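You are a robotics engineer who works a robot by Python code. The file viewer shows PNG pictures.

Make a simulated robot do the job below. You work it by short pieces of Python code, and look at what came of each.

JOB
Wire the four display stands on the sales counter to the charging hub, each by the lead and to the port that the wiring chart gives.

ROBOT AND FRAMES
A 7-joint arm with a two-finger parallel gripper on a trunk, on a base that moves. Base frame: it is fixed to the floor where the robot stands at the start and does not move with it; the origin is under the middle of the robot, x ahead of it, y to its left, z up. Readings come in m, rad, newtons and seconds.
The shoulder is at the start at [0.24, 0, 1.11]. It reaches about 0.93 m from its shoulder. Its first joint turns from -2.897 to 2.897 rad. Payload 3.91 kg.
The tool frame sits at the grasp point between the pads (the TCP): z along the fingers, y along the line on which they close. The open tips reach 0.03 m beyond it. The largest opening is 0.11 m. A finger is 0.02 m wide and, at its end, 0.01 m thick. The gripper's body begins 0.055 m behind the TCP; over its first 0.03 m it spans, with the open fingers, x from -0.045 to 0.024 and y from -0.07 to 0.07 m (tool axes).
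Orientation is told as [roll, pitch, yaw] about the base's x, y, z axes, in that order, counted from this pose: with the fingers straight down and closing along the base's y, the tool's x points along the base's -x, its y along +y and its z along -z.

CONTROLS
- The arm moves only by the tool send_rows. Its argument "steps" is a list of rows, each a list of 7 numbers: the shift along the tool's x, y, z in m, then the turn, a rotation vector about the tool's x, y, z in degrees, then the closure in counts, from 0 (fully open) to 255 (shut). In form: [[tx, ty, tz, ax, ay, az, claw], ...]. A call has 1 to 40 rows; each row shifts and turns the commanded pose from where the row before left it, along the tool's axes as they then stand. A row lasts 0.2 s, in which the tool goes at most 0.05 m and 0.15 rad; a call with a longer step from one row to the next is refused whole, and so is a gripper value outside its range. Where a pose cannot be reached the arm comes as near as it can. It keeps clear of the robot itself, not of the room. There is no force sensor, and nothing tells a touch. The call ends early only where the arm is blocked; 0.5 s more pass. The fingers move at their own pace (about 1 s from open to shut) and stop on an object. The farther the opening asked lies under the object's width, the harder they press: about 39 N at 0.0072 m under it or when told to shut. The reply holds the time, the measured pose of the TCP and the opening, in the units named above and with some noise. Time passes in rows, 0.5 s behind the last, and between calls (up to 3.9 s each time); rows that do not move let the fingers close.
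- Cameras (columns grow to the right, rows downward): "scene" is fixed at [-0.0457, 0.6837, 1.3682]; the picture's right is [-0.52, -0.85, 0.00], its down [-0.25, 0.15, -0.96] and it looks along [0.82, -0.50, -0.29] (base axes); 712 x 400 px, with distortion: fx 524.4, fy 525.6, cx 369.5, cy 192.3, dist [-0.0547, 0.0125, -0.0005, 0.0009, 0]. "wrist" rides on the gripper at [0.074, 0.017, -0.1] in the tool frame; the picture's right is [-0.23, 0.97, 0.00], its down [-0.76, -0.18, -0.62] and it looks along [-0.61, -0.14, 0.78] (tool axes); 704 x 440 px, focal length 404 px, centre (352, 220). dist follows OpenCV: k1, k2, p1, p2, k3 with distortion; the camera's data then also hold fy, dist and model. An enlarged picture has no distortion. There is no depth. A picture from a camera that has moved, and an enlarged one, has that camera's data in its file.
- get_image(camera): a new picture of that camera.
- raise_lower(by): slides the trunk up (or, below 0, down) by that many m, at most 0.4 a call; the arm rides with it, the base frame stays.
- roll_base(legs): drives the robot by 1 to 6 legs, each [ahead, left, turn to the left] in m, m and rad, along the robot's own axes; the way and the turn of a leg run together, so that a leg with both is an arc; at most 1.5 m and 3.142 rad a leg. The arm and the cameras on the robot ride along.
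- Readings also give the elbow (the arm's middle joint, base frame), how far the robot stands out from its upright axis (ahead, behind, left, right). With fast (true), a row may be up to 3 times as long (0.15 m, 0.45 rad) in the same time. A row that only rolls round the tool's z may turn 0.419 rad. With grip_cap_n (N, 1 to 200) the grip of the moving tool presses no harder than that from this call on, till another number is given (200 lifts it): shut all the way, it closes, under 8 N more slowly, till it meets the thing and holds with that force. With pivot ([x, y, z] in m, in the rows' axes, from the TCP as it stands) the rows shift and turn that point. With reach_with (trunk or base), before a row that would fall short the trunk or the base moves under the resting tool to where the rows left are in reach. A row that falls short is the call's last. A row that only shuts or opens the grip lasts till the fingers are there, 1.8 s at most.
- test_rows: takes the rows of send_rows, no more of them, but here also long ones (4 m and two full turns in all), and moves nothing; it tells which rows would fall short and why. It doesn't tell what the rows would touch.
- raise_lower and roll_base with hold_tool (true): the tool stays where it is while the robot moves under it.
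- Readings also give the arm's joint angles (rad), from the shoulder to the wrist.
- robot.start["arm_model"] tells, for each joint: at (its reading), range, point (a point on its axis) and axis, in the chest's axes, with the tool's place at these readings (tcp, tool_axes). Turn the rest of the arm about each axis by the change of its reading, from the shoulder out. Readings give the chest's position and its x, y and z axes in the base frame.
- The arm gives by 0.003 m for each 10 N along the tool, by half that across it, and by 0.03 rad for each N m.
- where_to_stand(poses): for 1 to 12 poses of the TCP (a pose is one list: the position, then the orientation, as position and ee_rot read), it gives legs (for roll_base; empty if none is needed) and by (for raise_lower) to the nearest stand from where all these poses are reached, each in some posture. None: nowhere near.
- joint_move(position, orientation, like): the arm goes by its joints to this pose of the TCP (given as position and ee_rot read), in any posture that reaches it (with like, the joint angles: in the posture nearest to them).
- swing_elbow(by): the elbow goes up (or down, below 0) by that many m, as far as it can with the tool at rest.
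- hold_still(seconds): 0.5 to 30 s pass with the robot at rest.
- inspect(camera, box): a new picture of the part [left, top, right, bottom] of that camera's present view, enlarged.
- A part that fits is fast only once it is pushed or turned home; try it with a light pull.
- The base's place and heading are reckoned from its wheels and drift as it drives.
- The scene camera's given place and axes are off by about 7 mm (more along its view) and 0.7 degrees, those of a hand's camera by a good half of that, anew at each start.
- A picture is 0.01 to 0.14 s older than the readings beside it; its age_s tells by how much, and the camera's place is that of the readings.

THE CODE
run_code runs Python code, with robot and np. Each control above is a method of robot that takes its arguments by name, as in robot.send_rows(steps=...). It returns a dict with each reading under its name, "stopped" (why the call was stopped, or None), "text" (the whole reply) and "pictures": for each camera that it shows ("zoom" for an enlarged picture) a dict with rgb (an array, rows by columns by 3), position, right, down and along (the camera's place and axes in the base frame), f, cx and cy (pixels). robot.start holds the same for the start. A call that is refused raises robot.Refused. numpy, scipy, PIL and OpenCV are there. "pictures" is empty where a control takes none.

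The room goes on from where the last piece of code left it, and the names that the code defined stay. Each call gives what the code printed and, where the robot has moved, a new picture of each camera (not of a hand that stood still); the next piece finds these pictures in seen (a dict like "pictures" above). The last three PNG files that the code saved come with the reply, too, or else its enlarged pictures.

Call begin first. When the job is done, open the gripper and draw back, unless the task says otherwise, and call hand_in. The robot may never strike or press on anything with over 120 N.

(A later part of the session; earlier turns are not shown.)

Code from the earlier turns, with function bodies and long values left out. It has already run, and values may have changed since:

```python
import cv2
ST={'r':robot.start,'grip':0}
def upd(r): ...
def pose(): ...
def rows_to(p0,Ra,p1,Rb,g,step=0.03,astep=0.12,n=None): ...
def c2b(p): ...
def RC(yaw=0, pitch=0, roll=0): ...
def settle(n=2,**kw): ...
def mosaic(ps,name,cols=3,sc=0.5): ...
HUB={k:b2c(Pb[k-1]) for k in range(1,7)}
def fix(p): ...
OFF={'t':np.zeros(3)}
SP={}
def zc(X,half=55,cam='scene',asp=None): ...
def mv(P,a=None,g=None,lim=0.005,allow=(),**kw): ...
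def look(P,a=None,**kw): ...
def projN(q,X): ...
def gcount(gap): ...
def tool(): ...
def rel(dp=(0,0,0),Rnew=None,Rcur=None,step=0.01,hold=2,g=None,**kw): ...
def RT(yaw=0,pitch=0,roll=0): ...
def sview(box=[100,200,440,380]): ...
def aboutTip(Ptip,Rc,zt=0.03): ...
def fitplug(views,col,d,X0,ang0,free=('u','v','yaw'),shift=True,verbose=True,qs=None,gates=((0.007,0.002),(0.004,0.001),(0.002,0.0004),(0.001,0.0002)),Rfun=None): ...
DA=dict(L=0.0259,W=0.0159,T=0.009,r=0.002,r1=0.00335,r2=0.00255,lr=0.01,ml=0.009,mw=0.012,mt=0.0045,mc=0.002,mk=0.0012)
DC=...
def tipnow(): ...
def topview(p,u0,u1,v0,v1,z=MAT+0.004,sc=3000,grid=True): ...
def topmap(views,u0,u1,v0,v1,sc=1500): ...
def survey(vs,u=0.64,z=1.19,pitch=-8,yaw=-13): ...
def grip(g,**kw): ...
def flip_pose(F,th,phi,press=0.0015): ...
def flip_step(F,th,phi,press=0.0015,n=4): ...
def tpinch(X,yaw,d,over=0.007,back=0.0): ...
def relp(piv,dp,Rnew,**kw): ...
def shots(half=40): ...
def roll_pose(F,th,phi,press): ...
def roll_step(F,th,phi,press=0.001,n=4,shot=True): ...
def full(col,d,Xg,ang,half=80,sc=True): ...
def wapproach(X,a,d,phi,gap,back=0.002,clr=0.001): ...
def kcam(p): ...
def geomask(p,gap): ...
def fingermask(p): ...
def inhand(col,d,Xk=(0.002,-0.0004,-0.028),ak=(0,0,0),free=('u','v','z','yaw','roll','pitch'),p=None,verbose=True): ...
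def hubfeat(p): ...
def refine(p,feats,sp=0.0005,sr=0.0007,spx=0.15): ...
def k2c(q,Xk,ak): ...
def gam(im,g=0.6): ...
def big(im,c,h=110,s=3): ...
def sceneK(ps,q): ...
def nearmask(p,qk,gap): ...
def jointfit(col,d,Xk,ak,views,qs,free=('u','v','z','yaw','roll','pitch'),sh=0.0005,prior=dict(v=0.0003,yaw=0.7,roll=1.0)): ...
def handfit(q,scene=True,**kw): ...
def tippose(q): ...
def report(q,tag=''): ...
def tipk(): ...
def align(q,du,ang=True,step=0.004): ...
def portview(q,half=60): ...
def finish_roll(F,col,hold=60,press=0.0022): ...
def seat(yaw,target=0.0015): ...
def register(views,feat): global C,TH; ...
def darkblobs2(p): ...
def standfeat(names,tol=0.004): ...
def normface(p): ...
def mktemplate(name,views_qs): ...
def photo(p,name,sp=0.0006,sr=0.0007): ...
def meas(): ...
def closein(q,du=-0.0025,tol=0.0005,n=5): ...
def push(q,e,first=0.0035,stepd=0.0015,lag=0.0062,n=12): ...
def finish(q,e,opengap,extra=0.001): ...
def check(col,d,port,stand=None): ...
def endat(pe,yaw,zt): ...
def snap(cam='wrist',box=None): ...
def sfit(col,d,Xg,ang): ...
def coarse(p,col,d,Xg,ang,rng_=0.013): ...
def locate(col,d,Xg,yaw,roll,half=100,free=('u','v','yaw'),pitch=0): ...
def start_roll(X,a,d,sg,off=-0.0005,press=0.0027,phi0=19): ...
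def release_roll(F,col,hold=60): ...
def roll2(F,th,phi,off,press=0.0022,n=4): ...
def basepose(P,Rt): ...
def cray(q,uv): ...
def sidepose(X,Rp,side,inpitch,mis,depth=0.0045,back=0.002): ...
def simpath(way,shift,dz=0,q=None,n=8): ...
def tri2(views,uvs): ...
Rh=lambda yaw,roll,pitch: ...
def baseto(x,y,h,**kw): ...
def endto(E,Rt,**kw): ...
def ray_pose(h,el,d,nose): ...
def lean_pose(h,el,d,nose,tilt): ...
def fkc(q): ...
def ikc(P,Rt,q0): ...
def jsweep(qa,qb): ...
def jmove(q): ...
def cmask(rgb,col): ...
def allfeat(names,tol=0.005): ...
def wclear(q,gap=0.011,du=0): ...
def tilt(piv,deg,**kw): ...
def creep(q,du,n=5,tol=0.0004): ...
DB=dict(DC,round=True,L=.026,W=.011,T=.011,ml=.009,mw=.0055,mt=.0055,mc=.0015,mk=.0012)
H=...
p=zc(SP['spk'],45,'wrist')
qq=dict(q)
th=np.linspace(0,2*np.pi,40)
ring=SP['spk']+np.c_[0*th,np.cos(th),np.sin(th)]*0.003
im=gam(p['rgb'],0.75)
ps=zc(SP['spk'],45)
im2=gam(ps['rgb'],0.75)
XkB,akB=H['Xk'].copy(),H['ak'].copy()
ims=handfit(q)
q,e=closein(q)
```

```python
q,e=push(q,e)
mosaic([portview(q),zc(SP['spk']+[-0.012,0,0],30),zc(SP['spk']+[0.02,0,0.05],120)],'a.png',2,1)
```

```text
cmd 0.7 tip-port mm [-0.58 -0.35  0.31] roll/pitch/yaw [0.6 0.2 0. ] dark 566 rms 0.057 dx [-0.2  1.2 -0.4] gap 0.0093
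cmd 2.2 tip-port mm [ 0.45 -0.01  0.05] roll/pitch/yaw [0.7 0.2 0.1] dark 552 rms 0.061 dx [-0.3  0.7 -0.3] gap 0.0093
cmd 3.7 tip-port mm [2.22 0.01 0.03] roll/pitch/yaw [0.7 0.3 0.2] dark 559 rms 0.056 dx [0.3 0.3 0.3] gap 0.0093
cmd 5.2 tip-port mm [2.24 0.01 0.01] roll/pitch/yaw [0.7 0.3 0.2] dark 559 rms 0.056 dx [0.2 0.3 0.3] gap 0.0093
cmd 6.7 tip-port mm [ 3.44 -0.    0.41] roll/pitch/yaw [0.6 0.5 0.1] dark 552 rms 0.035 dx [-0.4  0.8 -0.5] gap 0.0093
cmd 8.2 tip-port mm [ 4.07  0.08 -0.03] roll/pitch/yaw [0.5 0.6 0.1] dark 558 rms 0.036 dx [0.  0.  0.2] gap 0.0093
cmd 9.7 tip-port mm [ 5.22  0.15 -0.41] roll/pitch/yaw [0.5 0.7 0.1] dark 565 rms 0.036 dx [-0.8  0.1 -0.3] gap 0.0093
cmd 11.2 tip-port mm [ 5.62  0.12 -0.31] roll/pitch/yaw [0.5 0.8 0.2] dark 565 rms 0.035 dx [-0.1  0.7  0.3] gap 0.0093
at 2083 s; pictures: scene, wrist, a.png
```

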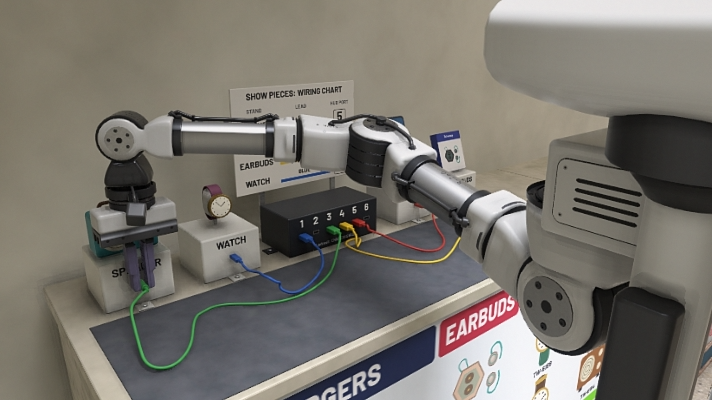

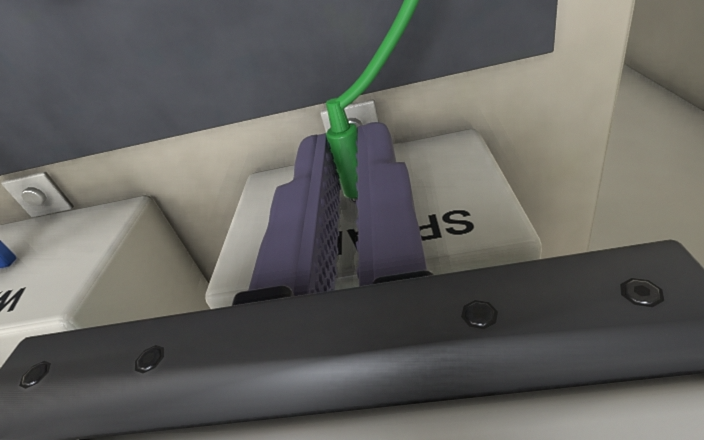

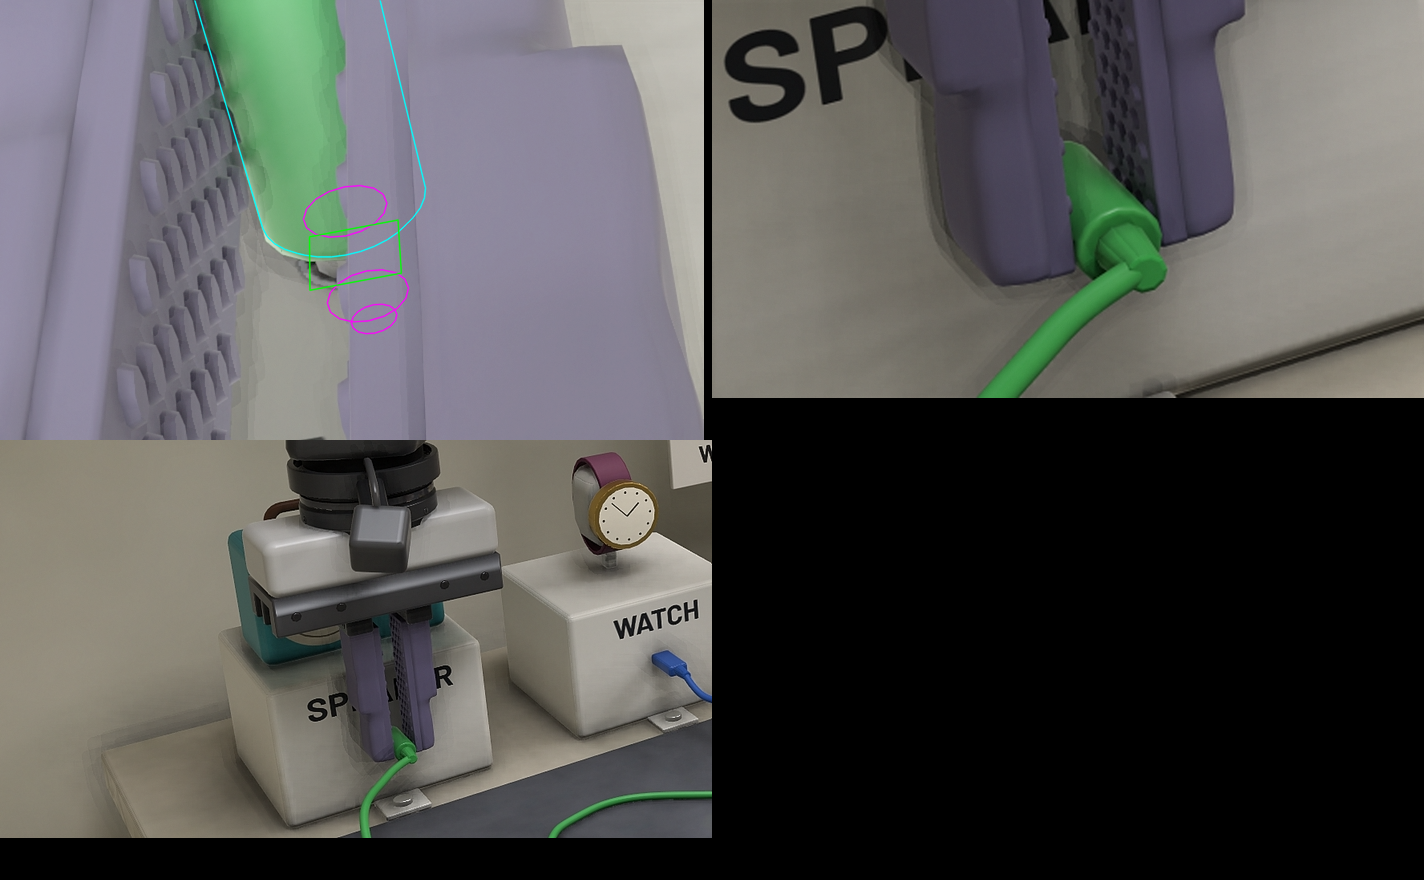

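```python
for i in range(6):
    rel([0.001,0,0],step=0.001); H['cmd']+=0.001; q=meas(); e,_=report(q,'cmd %.1f'%(H['cmd']*1e3))
    if H['cmd']-e[0]>0.0072 or (e[0]>0.0085 and H['cmd']-e[0]>0.005): break
mosaic([portview(q),zc(SP['spk']+[-0.012,0,0],30)],'a.png',2,1)
```

```text
cmd 12.2 tip-port mm [7.81 0.07 0.14] roll/pitch/yaw [0.4 0.6 0. ] dark 576 rms 0.034 dx [-0.3  0.2 -0.3] gap 0.0093
cmd 13.2 tip-port mm [ 8.92  0.14 -0.05] roll/pitch/yaw [ 0.5  0.4 -0. ] dark 572 rms 0.035 dx [ 0.3 -0.2  0.3] gap 0.0093
cmd 14.2 tip-port mm [ 9.11  0.13 -0.07] roll/pitch/yaw [ 0.5  0.3 -0.1] dark 573 rms 0.035 dx [ 0.4 -0.2  0.3] gap 0.0093
at 2085 s; pictures: scene, wrist, a.png
```

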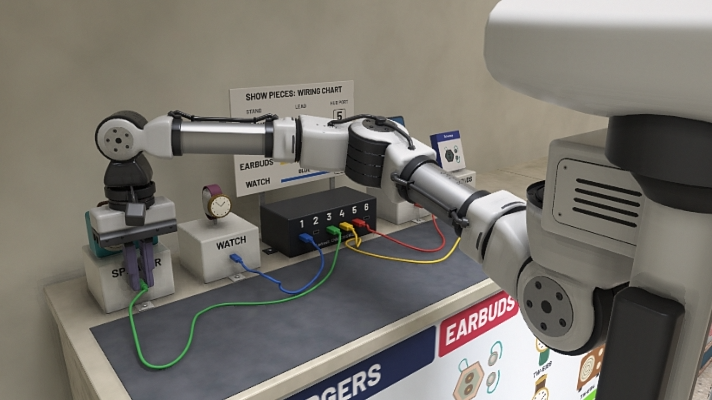

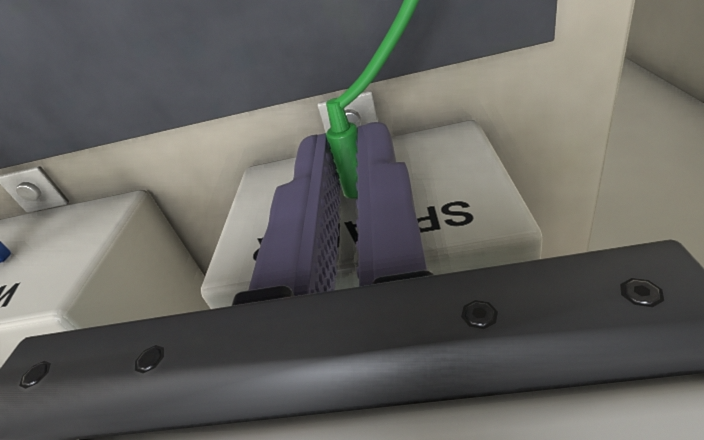

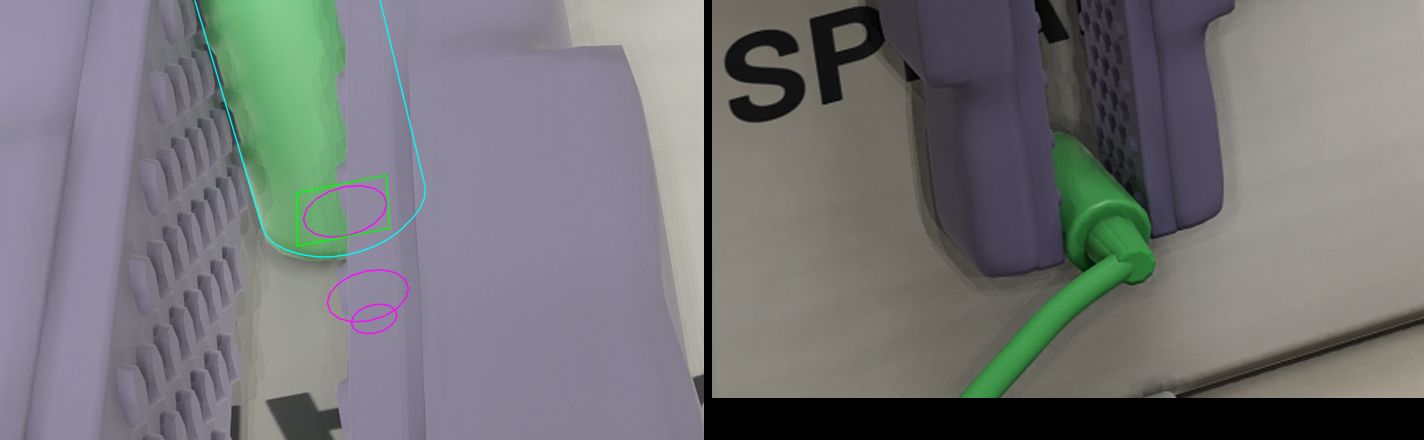

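```python
mosaic(finish(q,e,0.019,extra=0.001),'a.png',2,1)
```

```text
cmd 15.2 tip-port mm [ 9.14  0.15 -0.09] roll/pitch/yaw [ 0.5  0.3 -0.1] dark 573 rms 0.035 dx [ 0.4 -0.2  0.3] gap 0.0093
eased tip-port mm [9.04 0.1  0.05] roll/pitch/yaw [ 0.5  0.  -0.1] dark 572 rms 0.034 dx [0.1 0.1 0. ] gap 0.0093
pull tip-port mm [9.05 0.1  0.01] roll/pitch/yaw [ 0.7 -0.4 -0.1] dark 577 rms 0.035 dx [-0.  -0.4 -0. ] gap 0.0093
gap [0.0196, 0.0196]
gap [0.0698, 0.0698]
g X [0.837  0.479  0.9941] yaw/roll/pitch [0. 0. 0.] {} rms mm 0.201 [326] []
body front to face mm -0.06 dark 1220 rms 0.032 dx [0.7 0.5 0.8]
at 2097 s; pictures: scene, wrist, a.png
```

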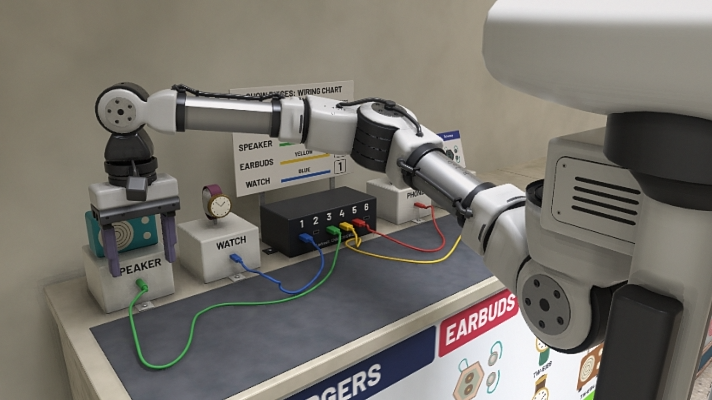

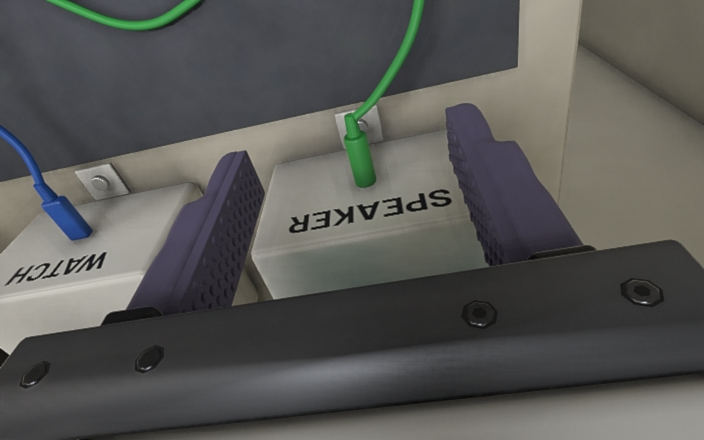

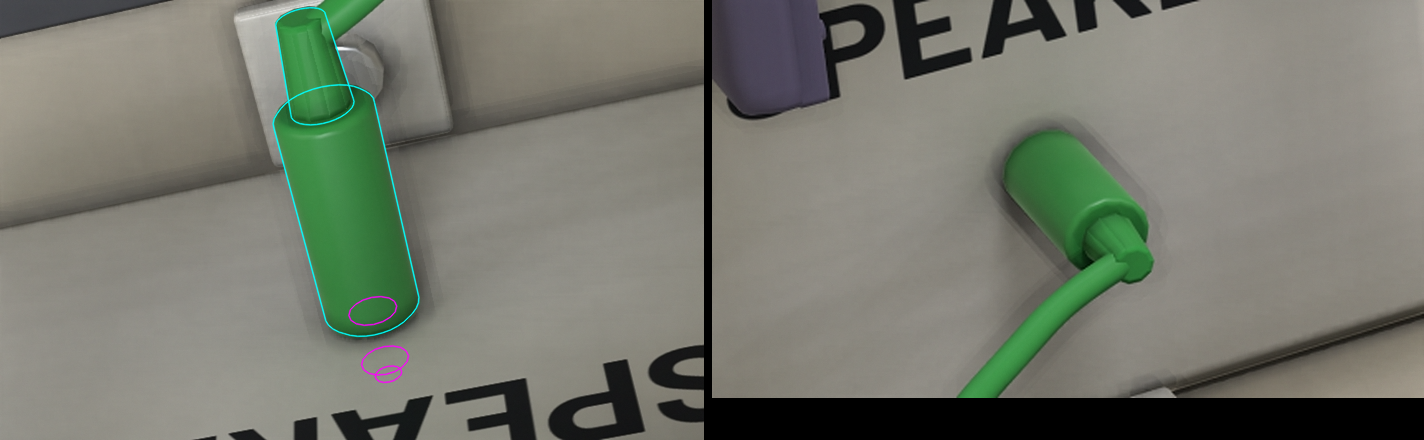

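```python
print(tool()); print(SP, HUB)
out=[]
mv([0.785,0.479,1.075],[0,0,0]); look([0.785,SP['watch'][1],1.075],[0,0,0]); look([0.80,SP['watch'][1],1.068],[0,0,0])
out+=check('b',DC,SP['watch'],'watch')
mv([0.785,SP['watch'][1],1.075],[0,0,0]); mv([0.785,HUB[1][1],1.075],[0,0,0]); look([0.808,HUB[1][1]-0.01,1.066],[0,0,0])
out+=check('b',DA,HUB[1])
print(ST['r']['elbow'])
mosaic(out,'a.png',2,1)
```

```text
(array([0.8096, 0.479 , 1.0631]), array([[-1.    , -0.002 ,  0.0024],
       [-0.002 ,  0.9999,  0.0115],
       [-0.0024,  0.0115, -0.9999]]))
{'spk': array([0.8498, 0.479 , 0.9941]), 'watch': array([0.8498, 0.3188, 0.9947]), 'phone': array([ 0.8498, -0.1313,  0.9945]), 'ear': array([ 0.8498, -0.2911,  0.9944])} {1: array([0.8503, 0.1735, 0.9942]), 2: array([0.8503, 0.1417, 0.9942]), 3: array([0.8503, 0.1098, 0.9942]), 4: array([0.8503, 0.0779, 0.9942]), 5: array([0.8503, 0.046 , 0.9942]), 6: array([0.8503, 0.0141, 0.9942])}
b X [0.8369 0.3192 0.9947] yaw/roll/pitch [0. 0. 0.] {} rms mm 0.277 [311] []
body front to face mm -0.06 dark 848 rms 0.036 dx [ 1.   0.8 -0.3]
b X [0.8377 0.1738 0.9942] yaw/roll/pitch [0. 0. 0.] {} rms mm 0.162 [375] []
body front to face mm -0.32 ['p2', 'p6', 'd5', 'd6']
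[0.5281, 0.0346, 1.2103]
at 2105 s; pictures: scene, wrist, a.png
```

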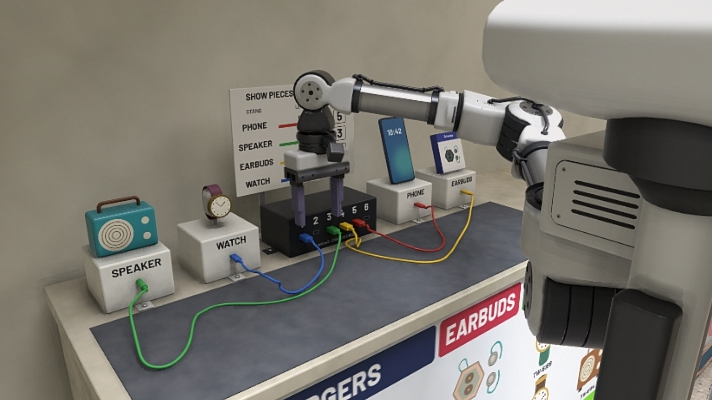

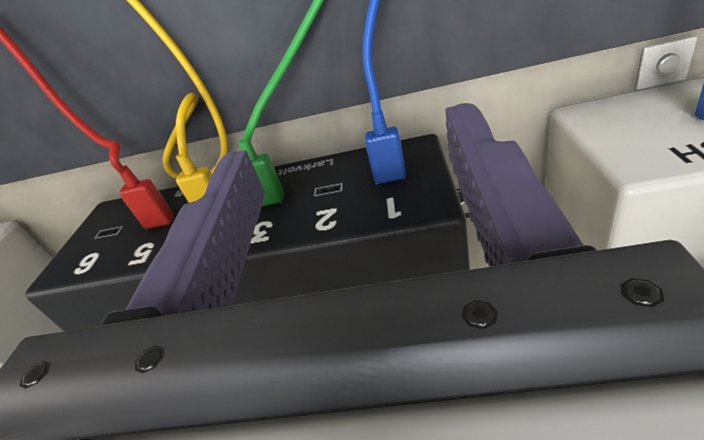

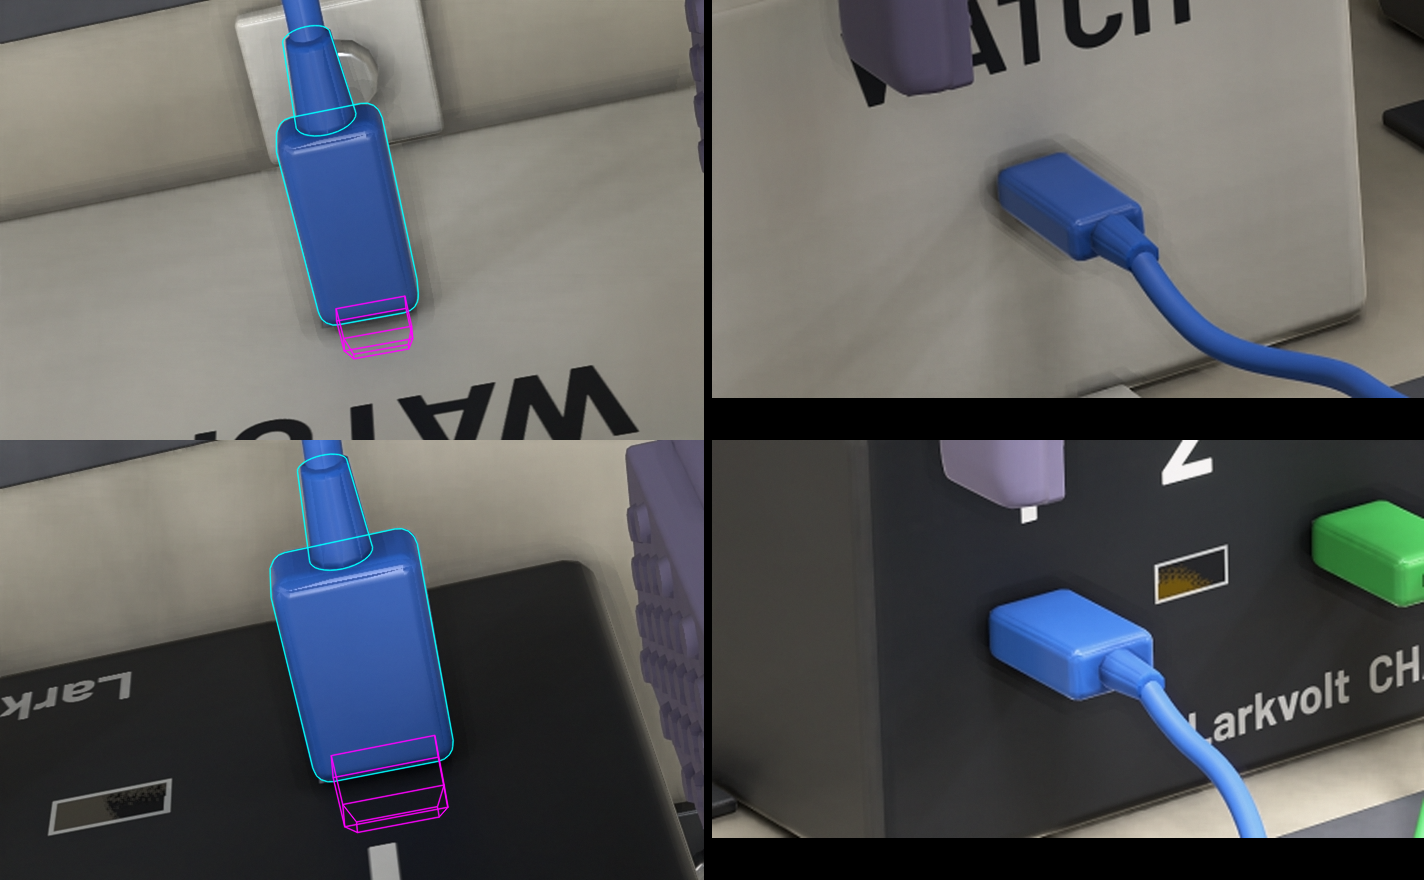

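```python
grip(gcount(0.10))
out=[]
look([0.806,HUB[4][1],1.072],[0,0,0])
for col,k in(('g',3),('y',4),('r',5)):
    out+=check(col,DA,HUB[k])[:1]
out.append(zc(HUB[4],45))
mosaic(out,'a.png',2,1)
p0,Ra=pose()
for v in(-0.13,-0.29):
    print(robot.test_rows(steps=rows_to(p0,Ra,c2b(np.array([0.785,v,1.075])-OFF['t']),RC(0,0,0),0,0.05,0.15))['text'])
print(ST['r']['elbow'],ST['r']['joint angles'])
```

```text
gap [0.0998, 0.0998]
g X [0.8373 0.1099 0.9942] yaw/roll/pitch [0. 0. 0.] {} rms mm 0.134 [378] []
body front to face mm 0.07 ['p6', 'd5', 'd6']
y X [0.8375 0.0779 0.9942] yaw/roll/pitch [0. 0. 0.] {} rms mm 0.159 [338] []
body front to face mm -0.18 ['p6']
r X [0.8375 0.046  0.9942] yaw/roll/pitch [0. 0. 0.] {} rms mm 0.066 [347] []
body front to face mm -0.14 ['p6', 'd5', 'd6']
every row is in reach
every row is in reach
[0.5066, -0.0038, 1.2051] [1.028, 1.831, -1.393, 1.557, 1.833, -1.745, 0.565]
at 2108 s; pictures: scene, wrist, a.png
```

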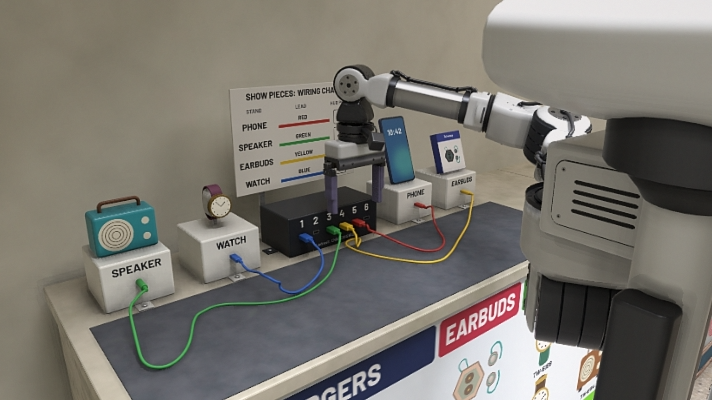

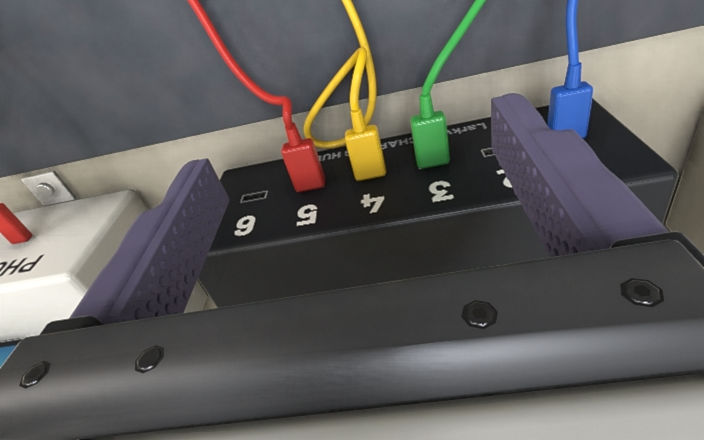

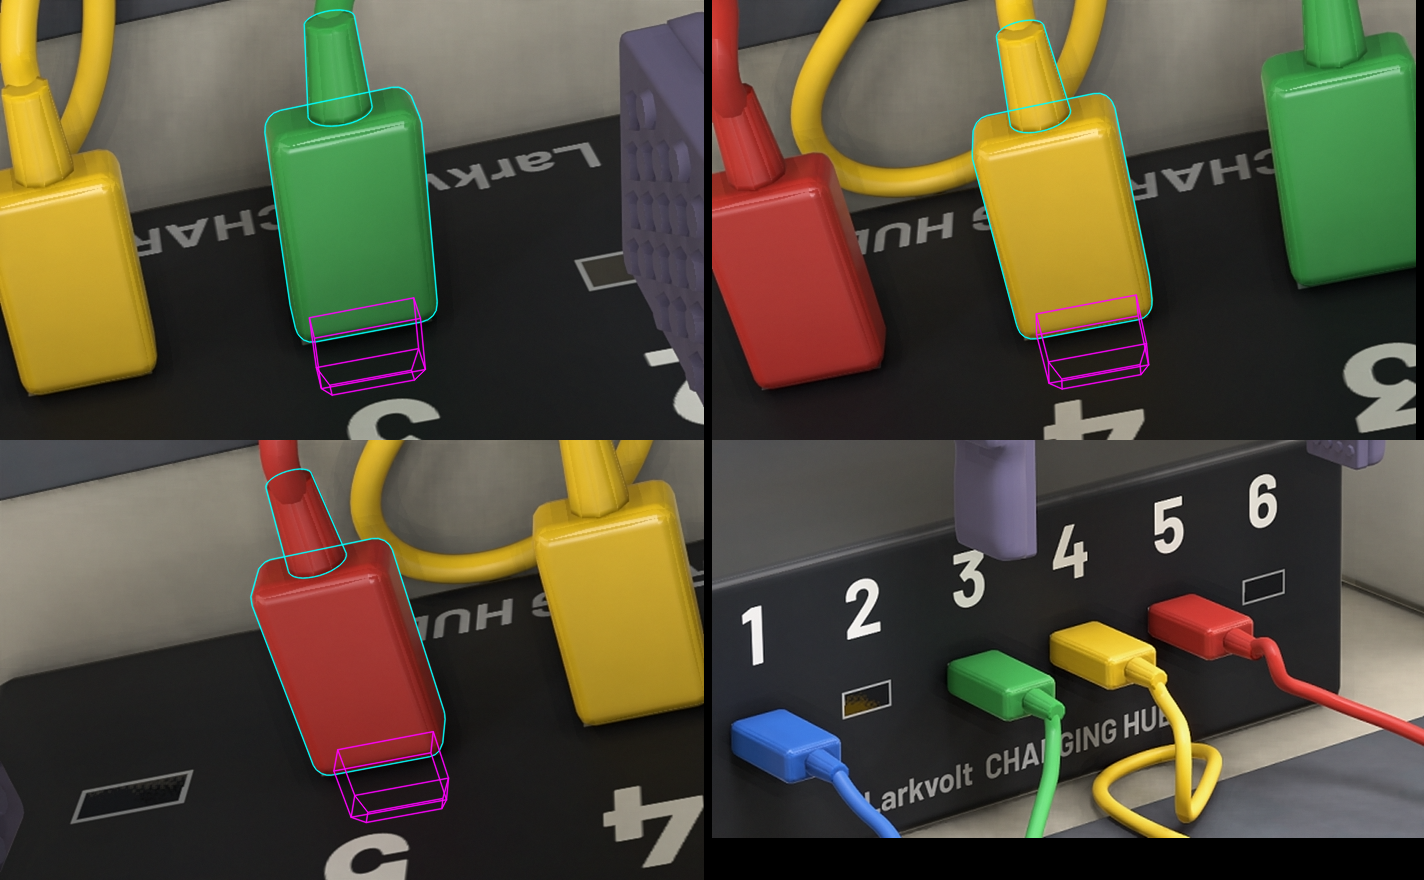

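```python
grip(gcount(0.07)); out=[]
mv([0.775,HUB[4][1],1.08],[0,0,0]); mv([0.775,SP['phone'][1],1.08],[0,0,0]); look([0.798,SP['phone'][1],1.07],[0,0,0])
out+=check('r',DC,SP['phone'],'phone'); print(ST['r']['elbow'])
mv([0.775,SP['phone'][1],1.08],[0,0,0]); mv([0.775,SP['ear'][1],1.08],[0,0,0]); look([0.798,SP['ear'][1],1.07],[0,0,0])
out+=check('y',DC,SP['ear'],'ear'); print(ST['r']['elbow'])
mosaic(out,'a.png',2,1)
```

```text
gap [0.0698, 0.0698]
r X [ 0.837  -0.1313  0.9945] yaw/roll/pitch [0. 0. 0.] {} rms mm 0.117 [312] []
body front to face mm -0.17 dark 841 rms 0.035 dx [1.1 0.3 0.6]
[0.4686, -0.0413, 1.1953]
y X [ 0.8369 -0.2911  0.9944] yaw/roll/pitch [0. 0. 0.] {} rms mm 0.093 [304] []
body front to face mm -0.01 dark 1164 rms 0.042 dx [ 0.1  0.3 -0.4]
[0.5424, 0.0398, 1.1931]
at 2118 s; pictures: scene, wrist, a.png
```

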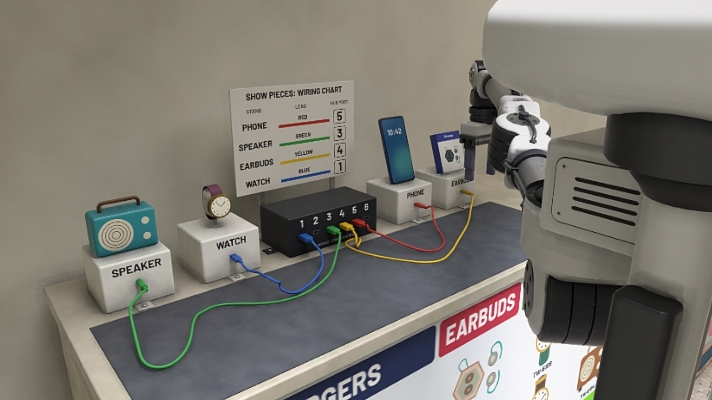

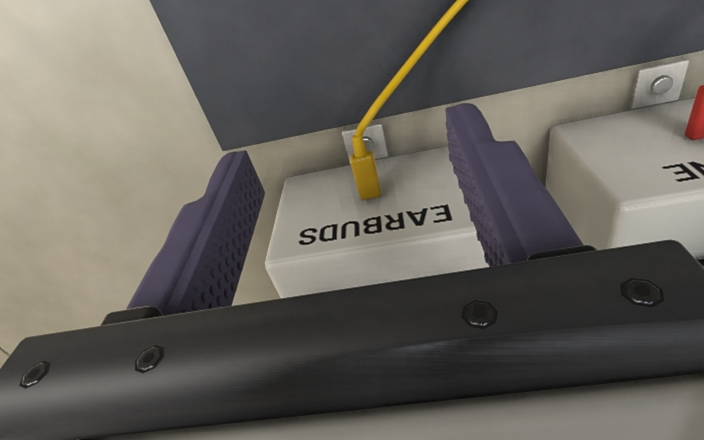

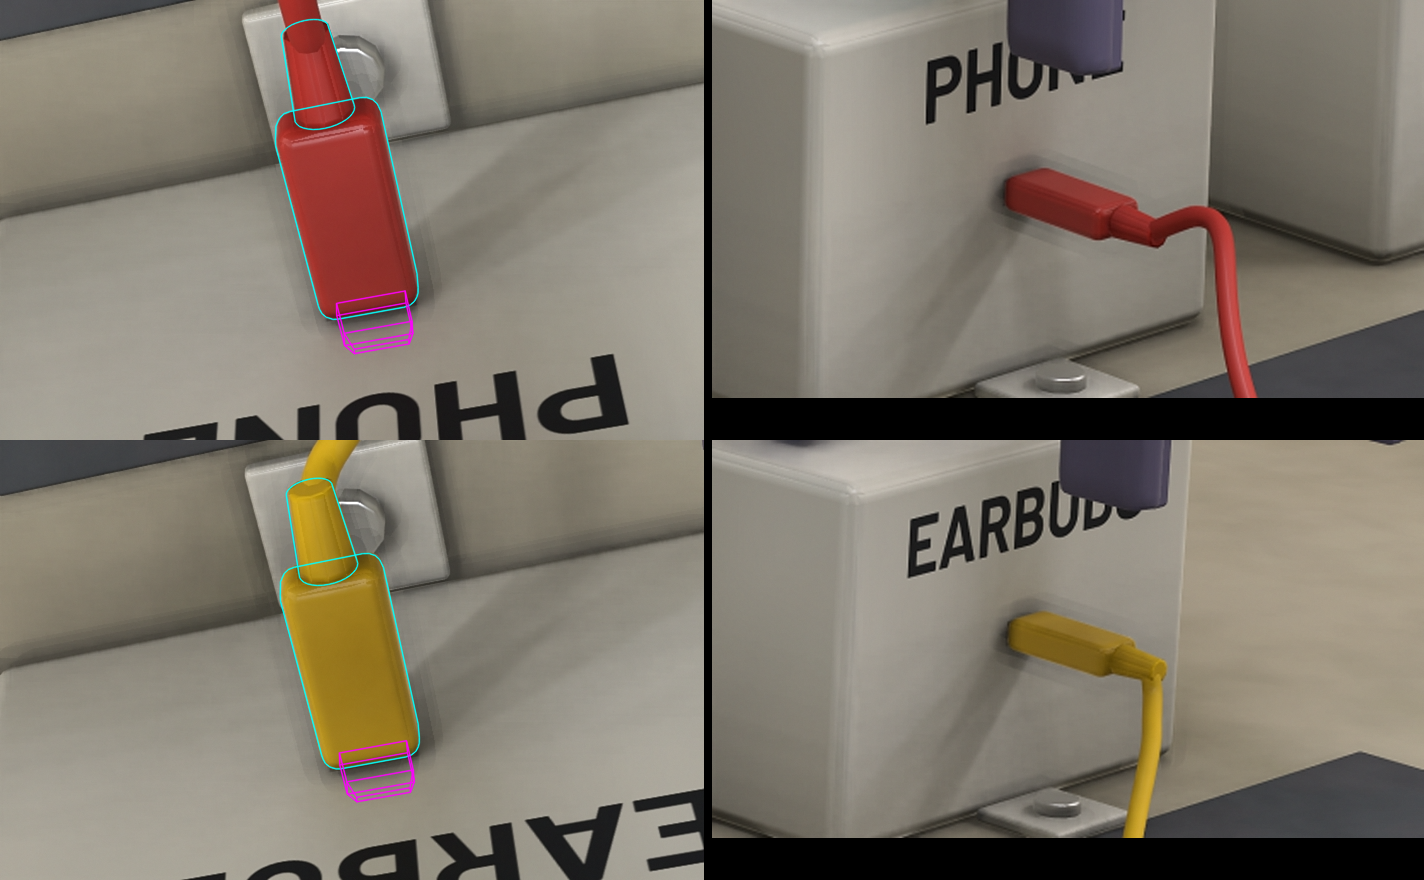

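```python
mv([0.74,-0.28,1.10],[0,0,0]); mv([0.62,-0.15,1.22],[0,0,0]); grip(0)
upd(robot.hold_still(seconds=5)); print(tool()[0])
now=snap('scene'); st=robot.start['pictures']['scene']
a_=zc(np.array([0.80,0.15,1.03]),230); c_=snap('scene',[220,70,380,205])
def crop(p): return cv2.resize(p['rgb'][60:380,40:540],(712,456),interpolation=cv2.INTER_CUBIC)
mosaic([crop(st),crop(now),a_,c_],'a.png',2,1)
```

```text
gap [0.1099, 0.1099]
[ 0.6183 -0.152   1.22  ]
at 2128 s; pictures: scene, wrist, a.png
```

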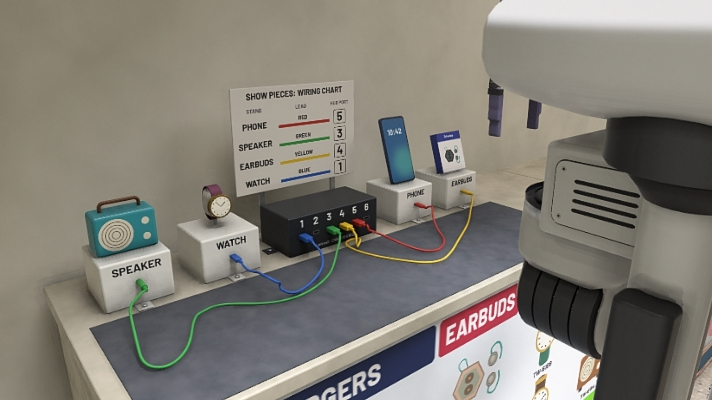

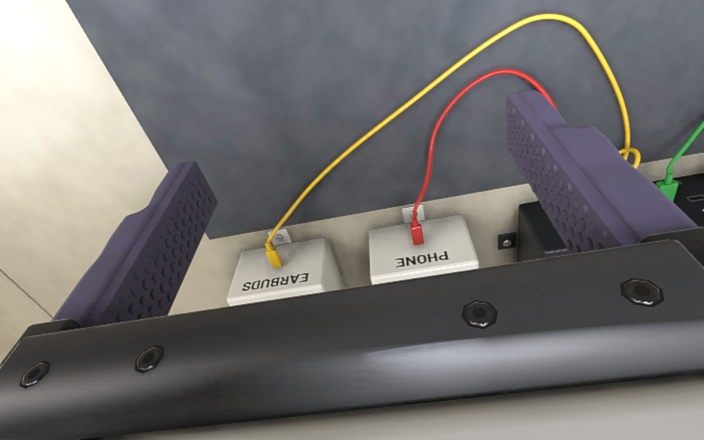

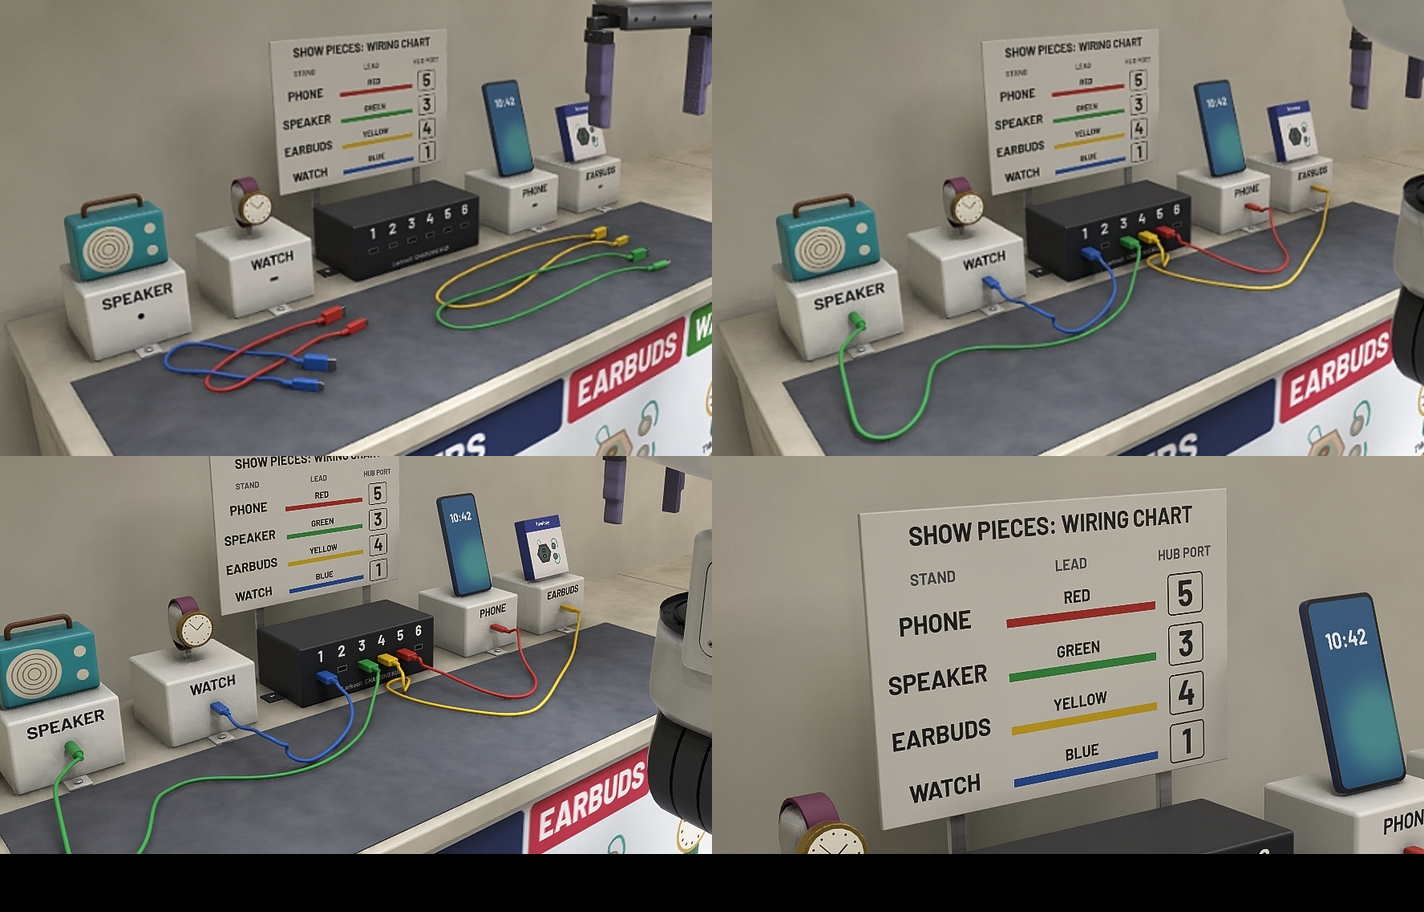

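Request:
hand_in()

```text
Handed in.
```

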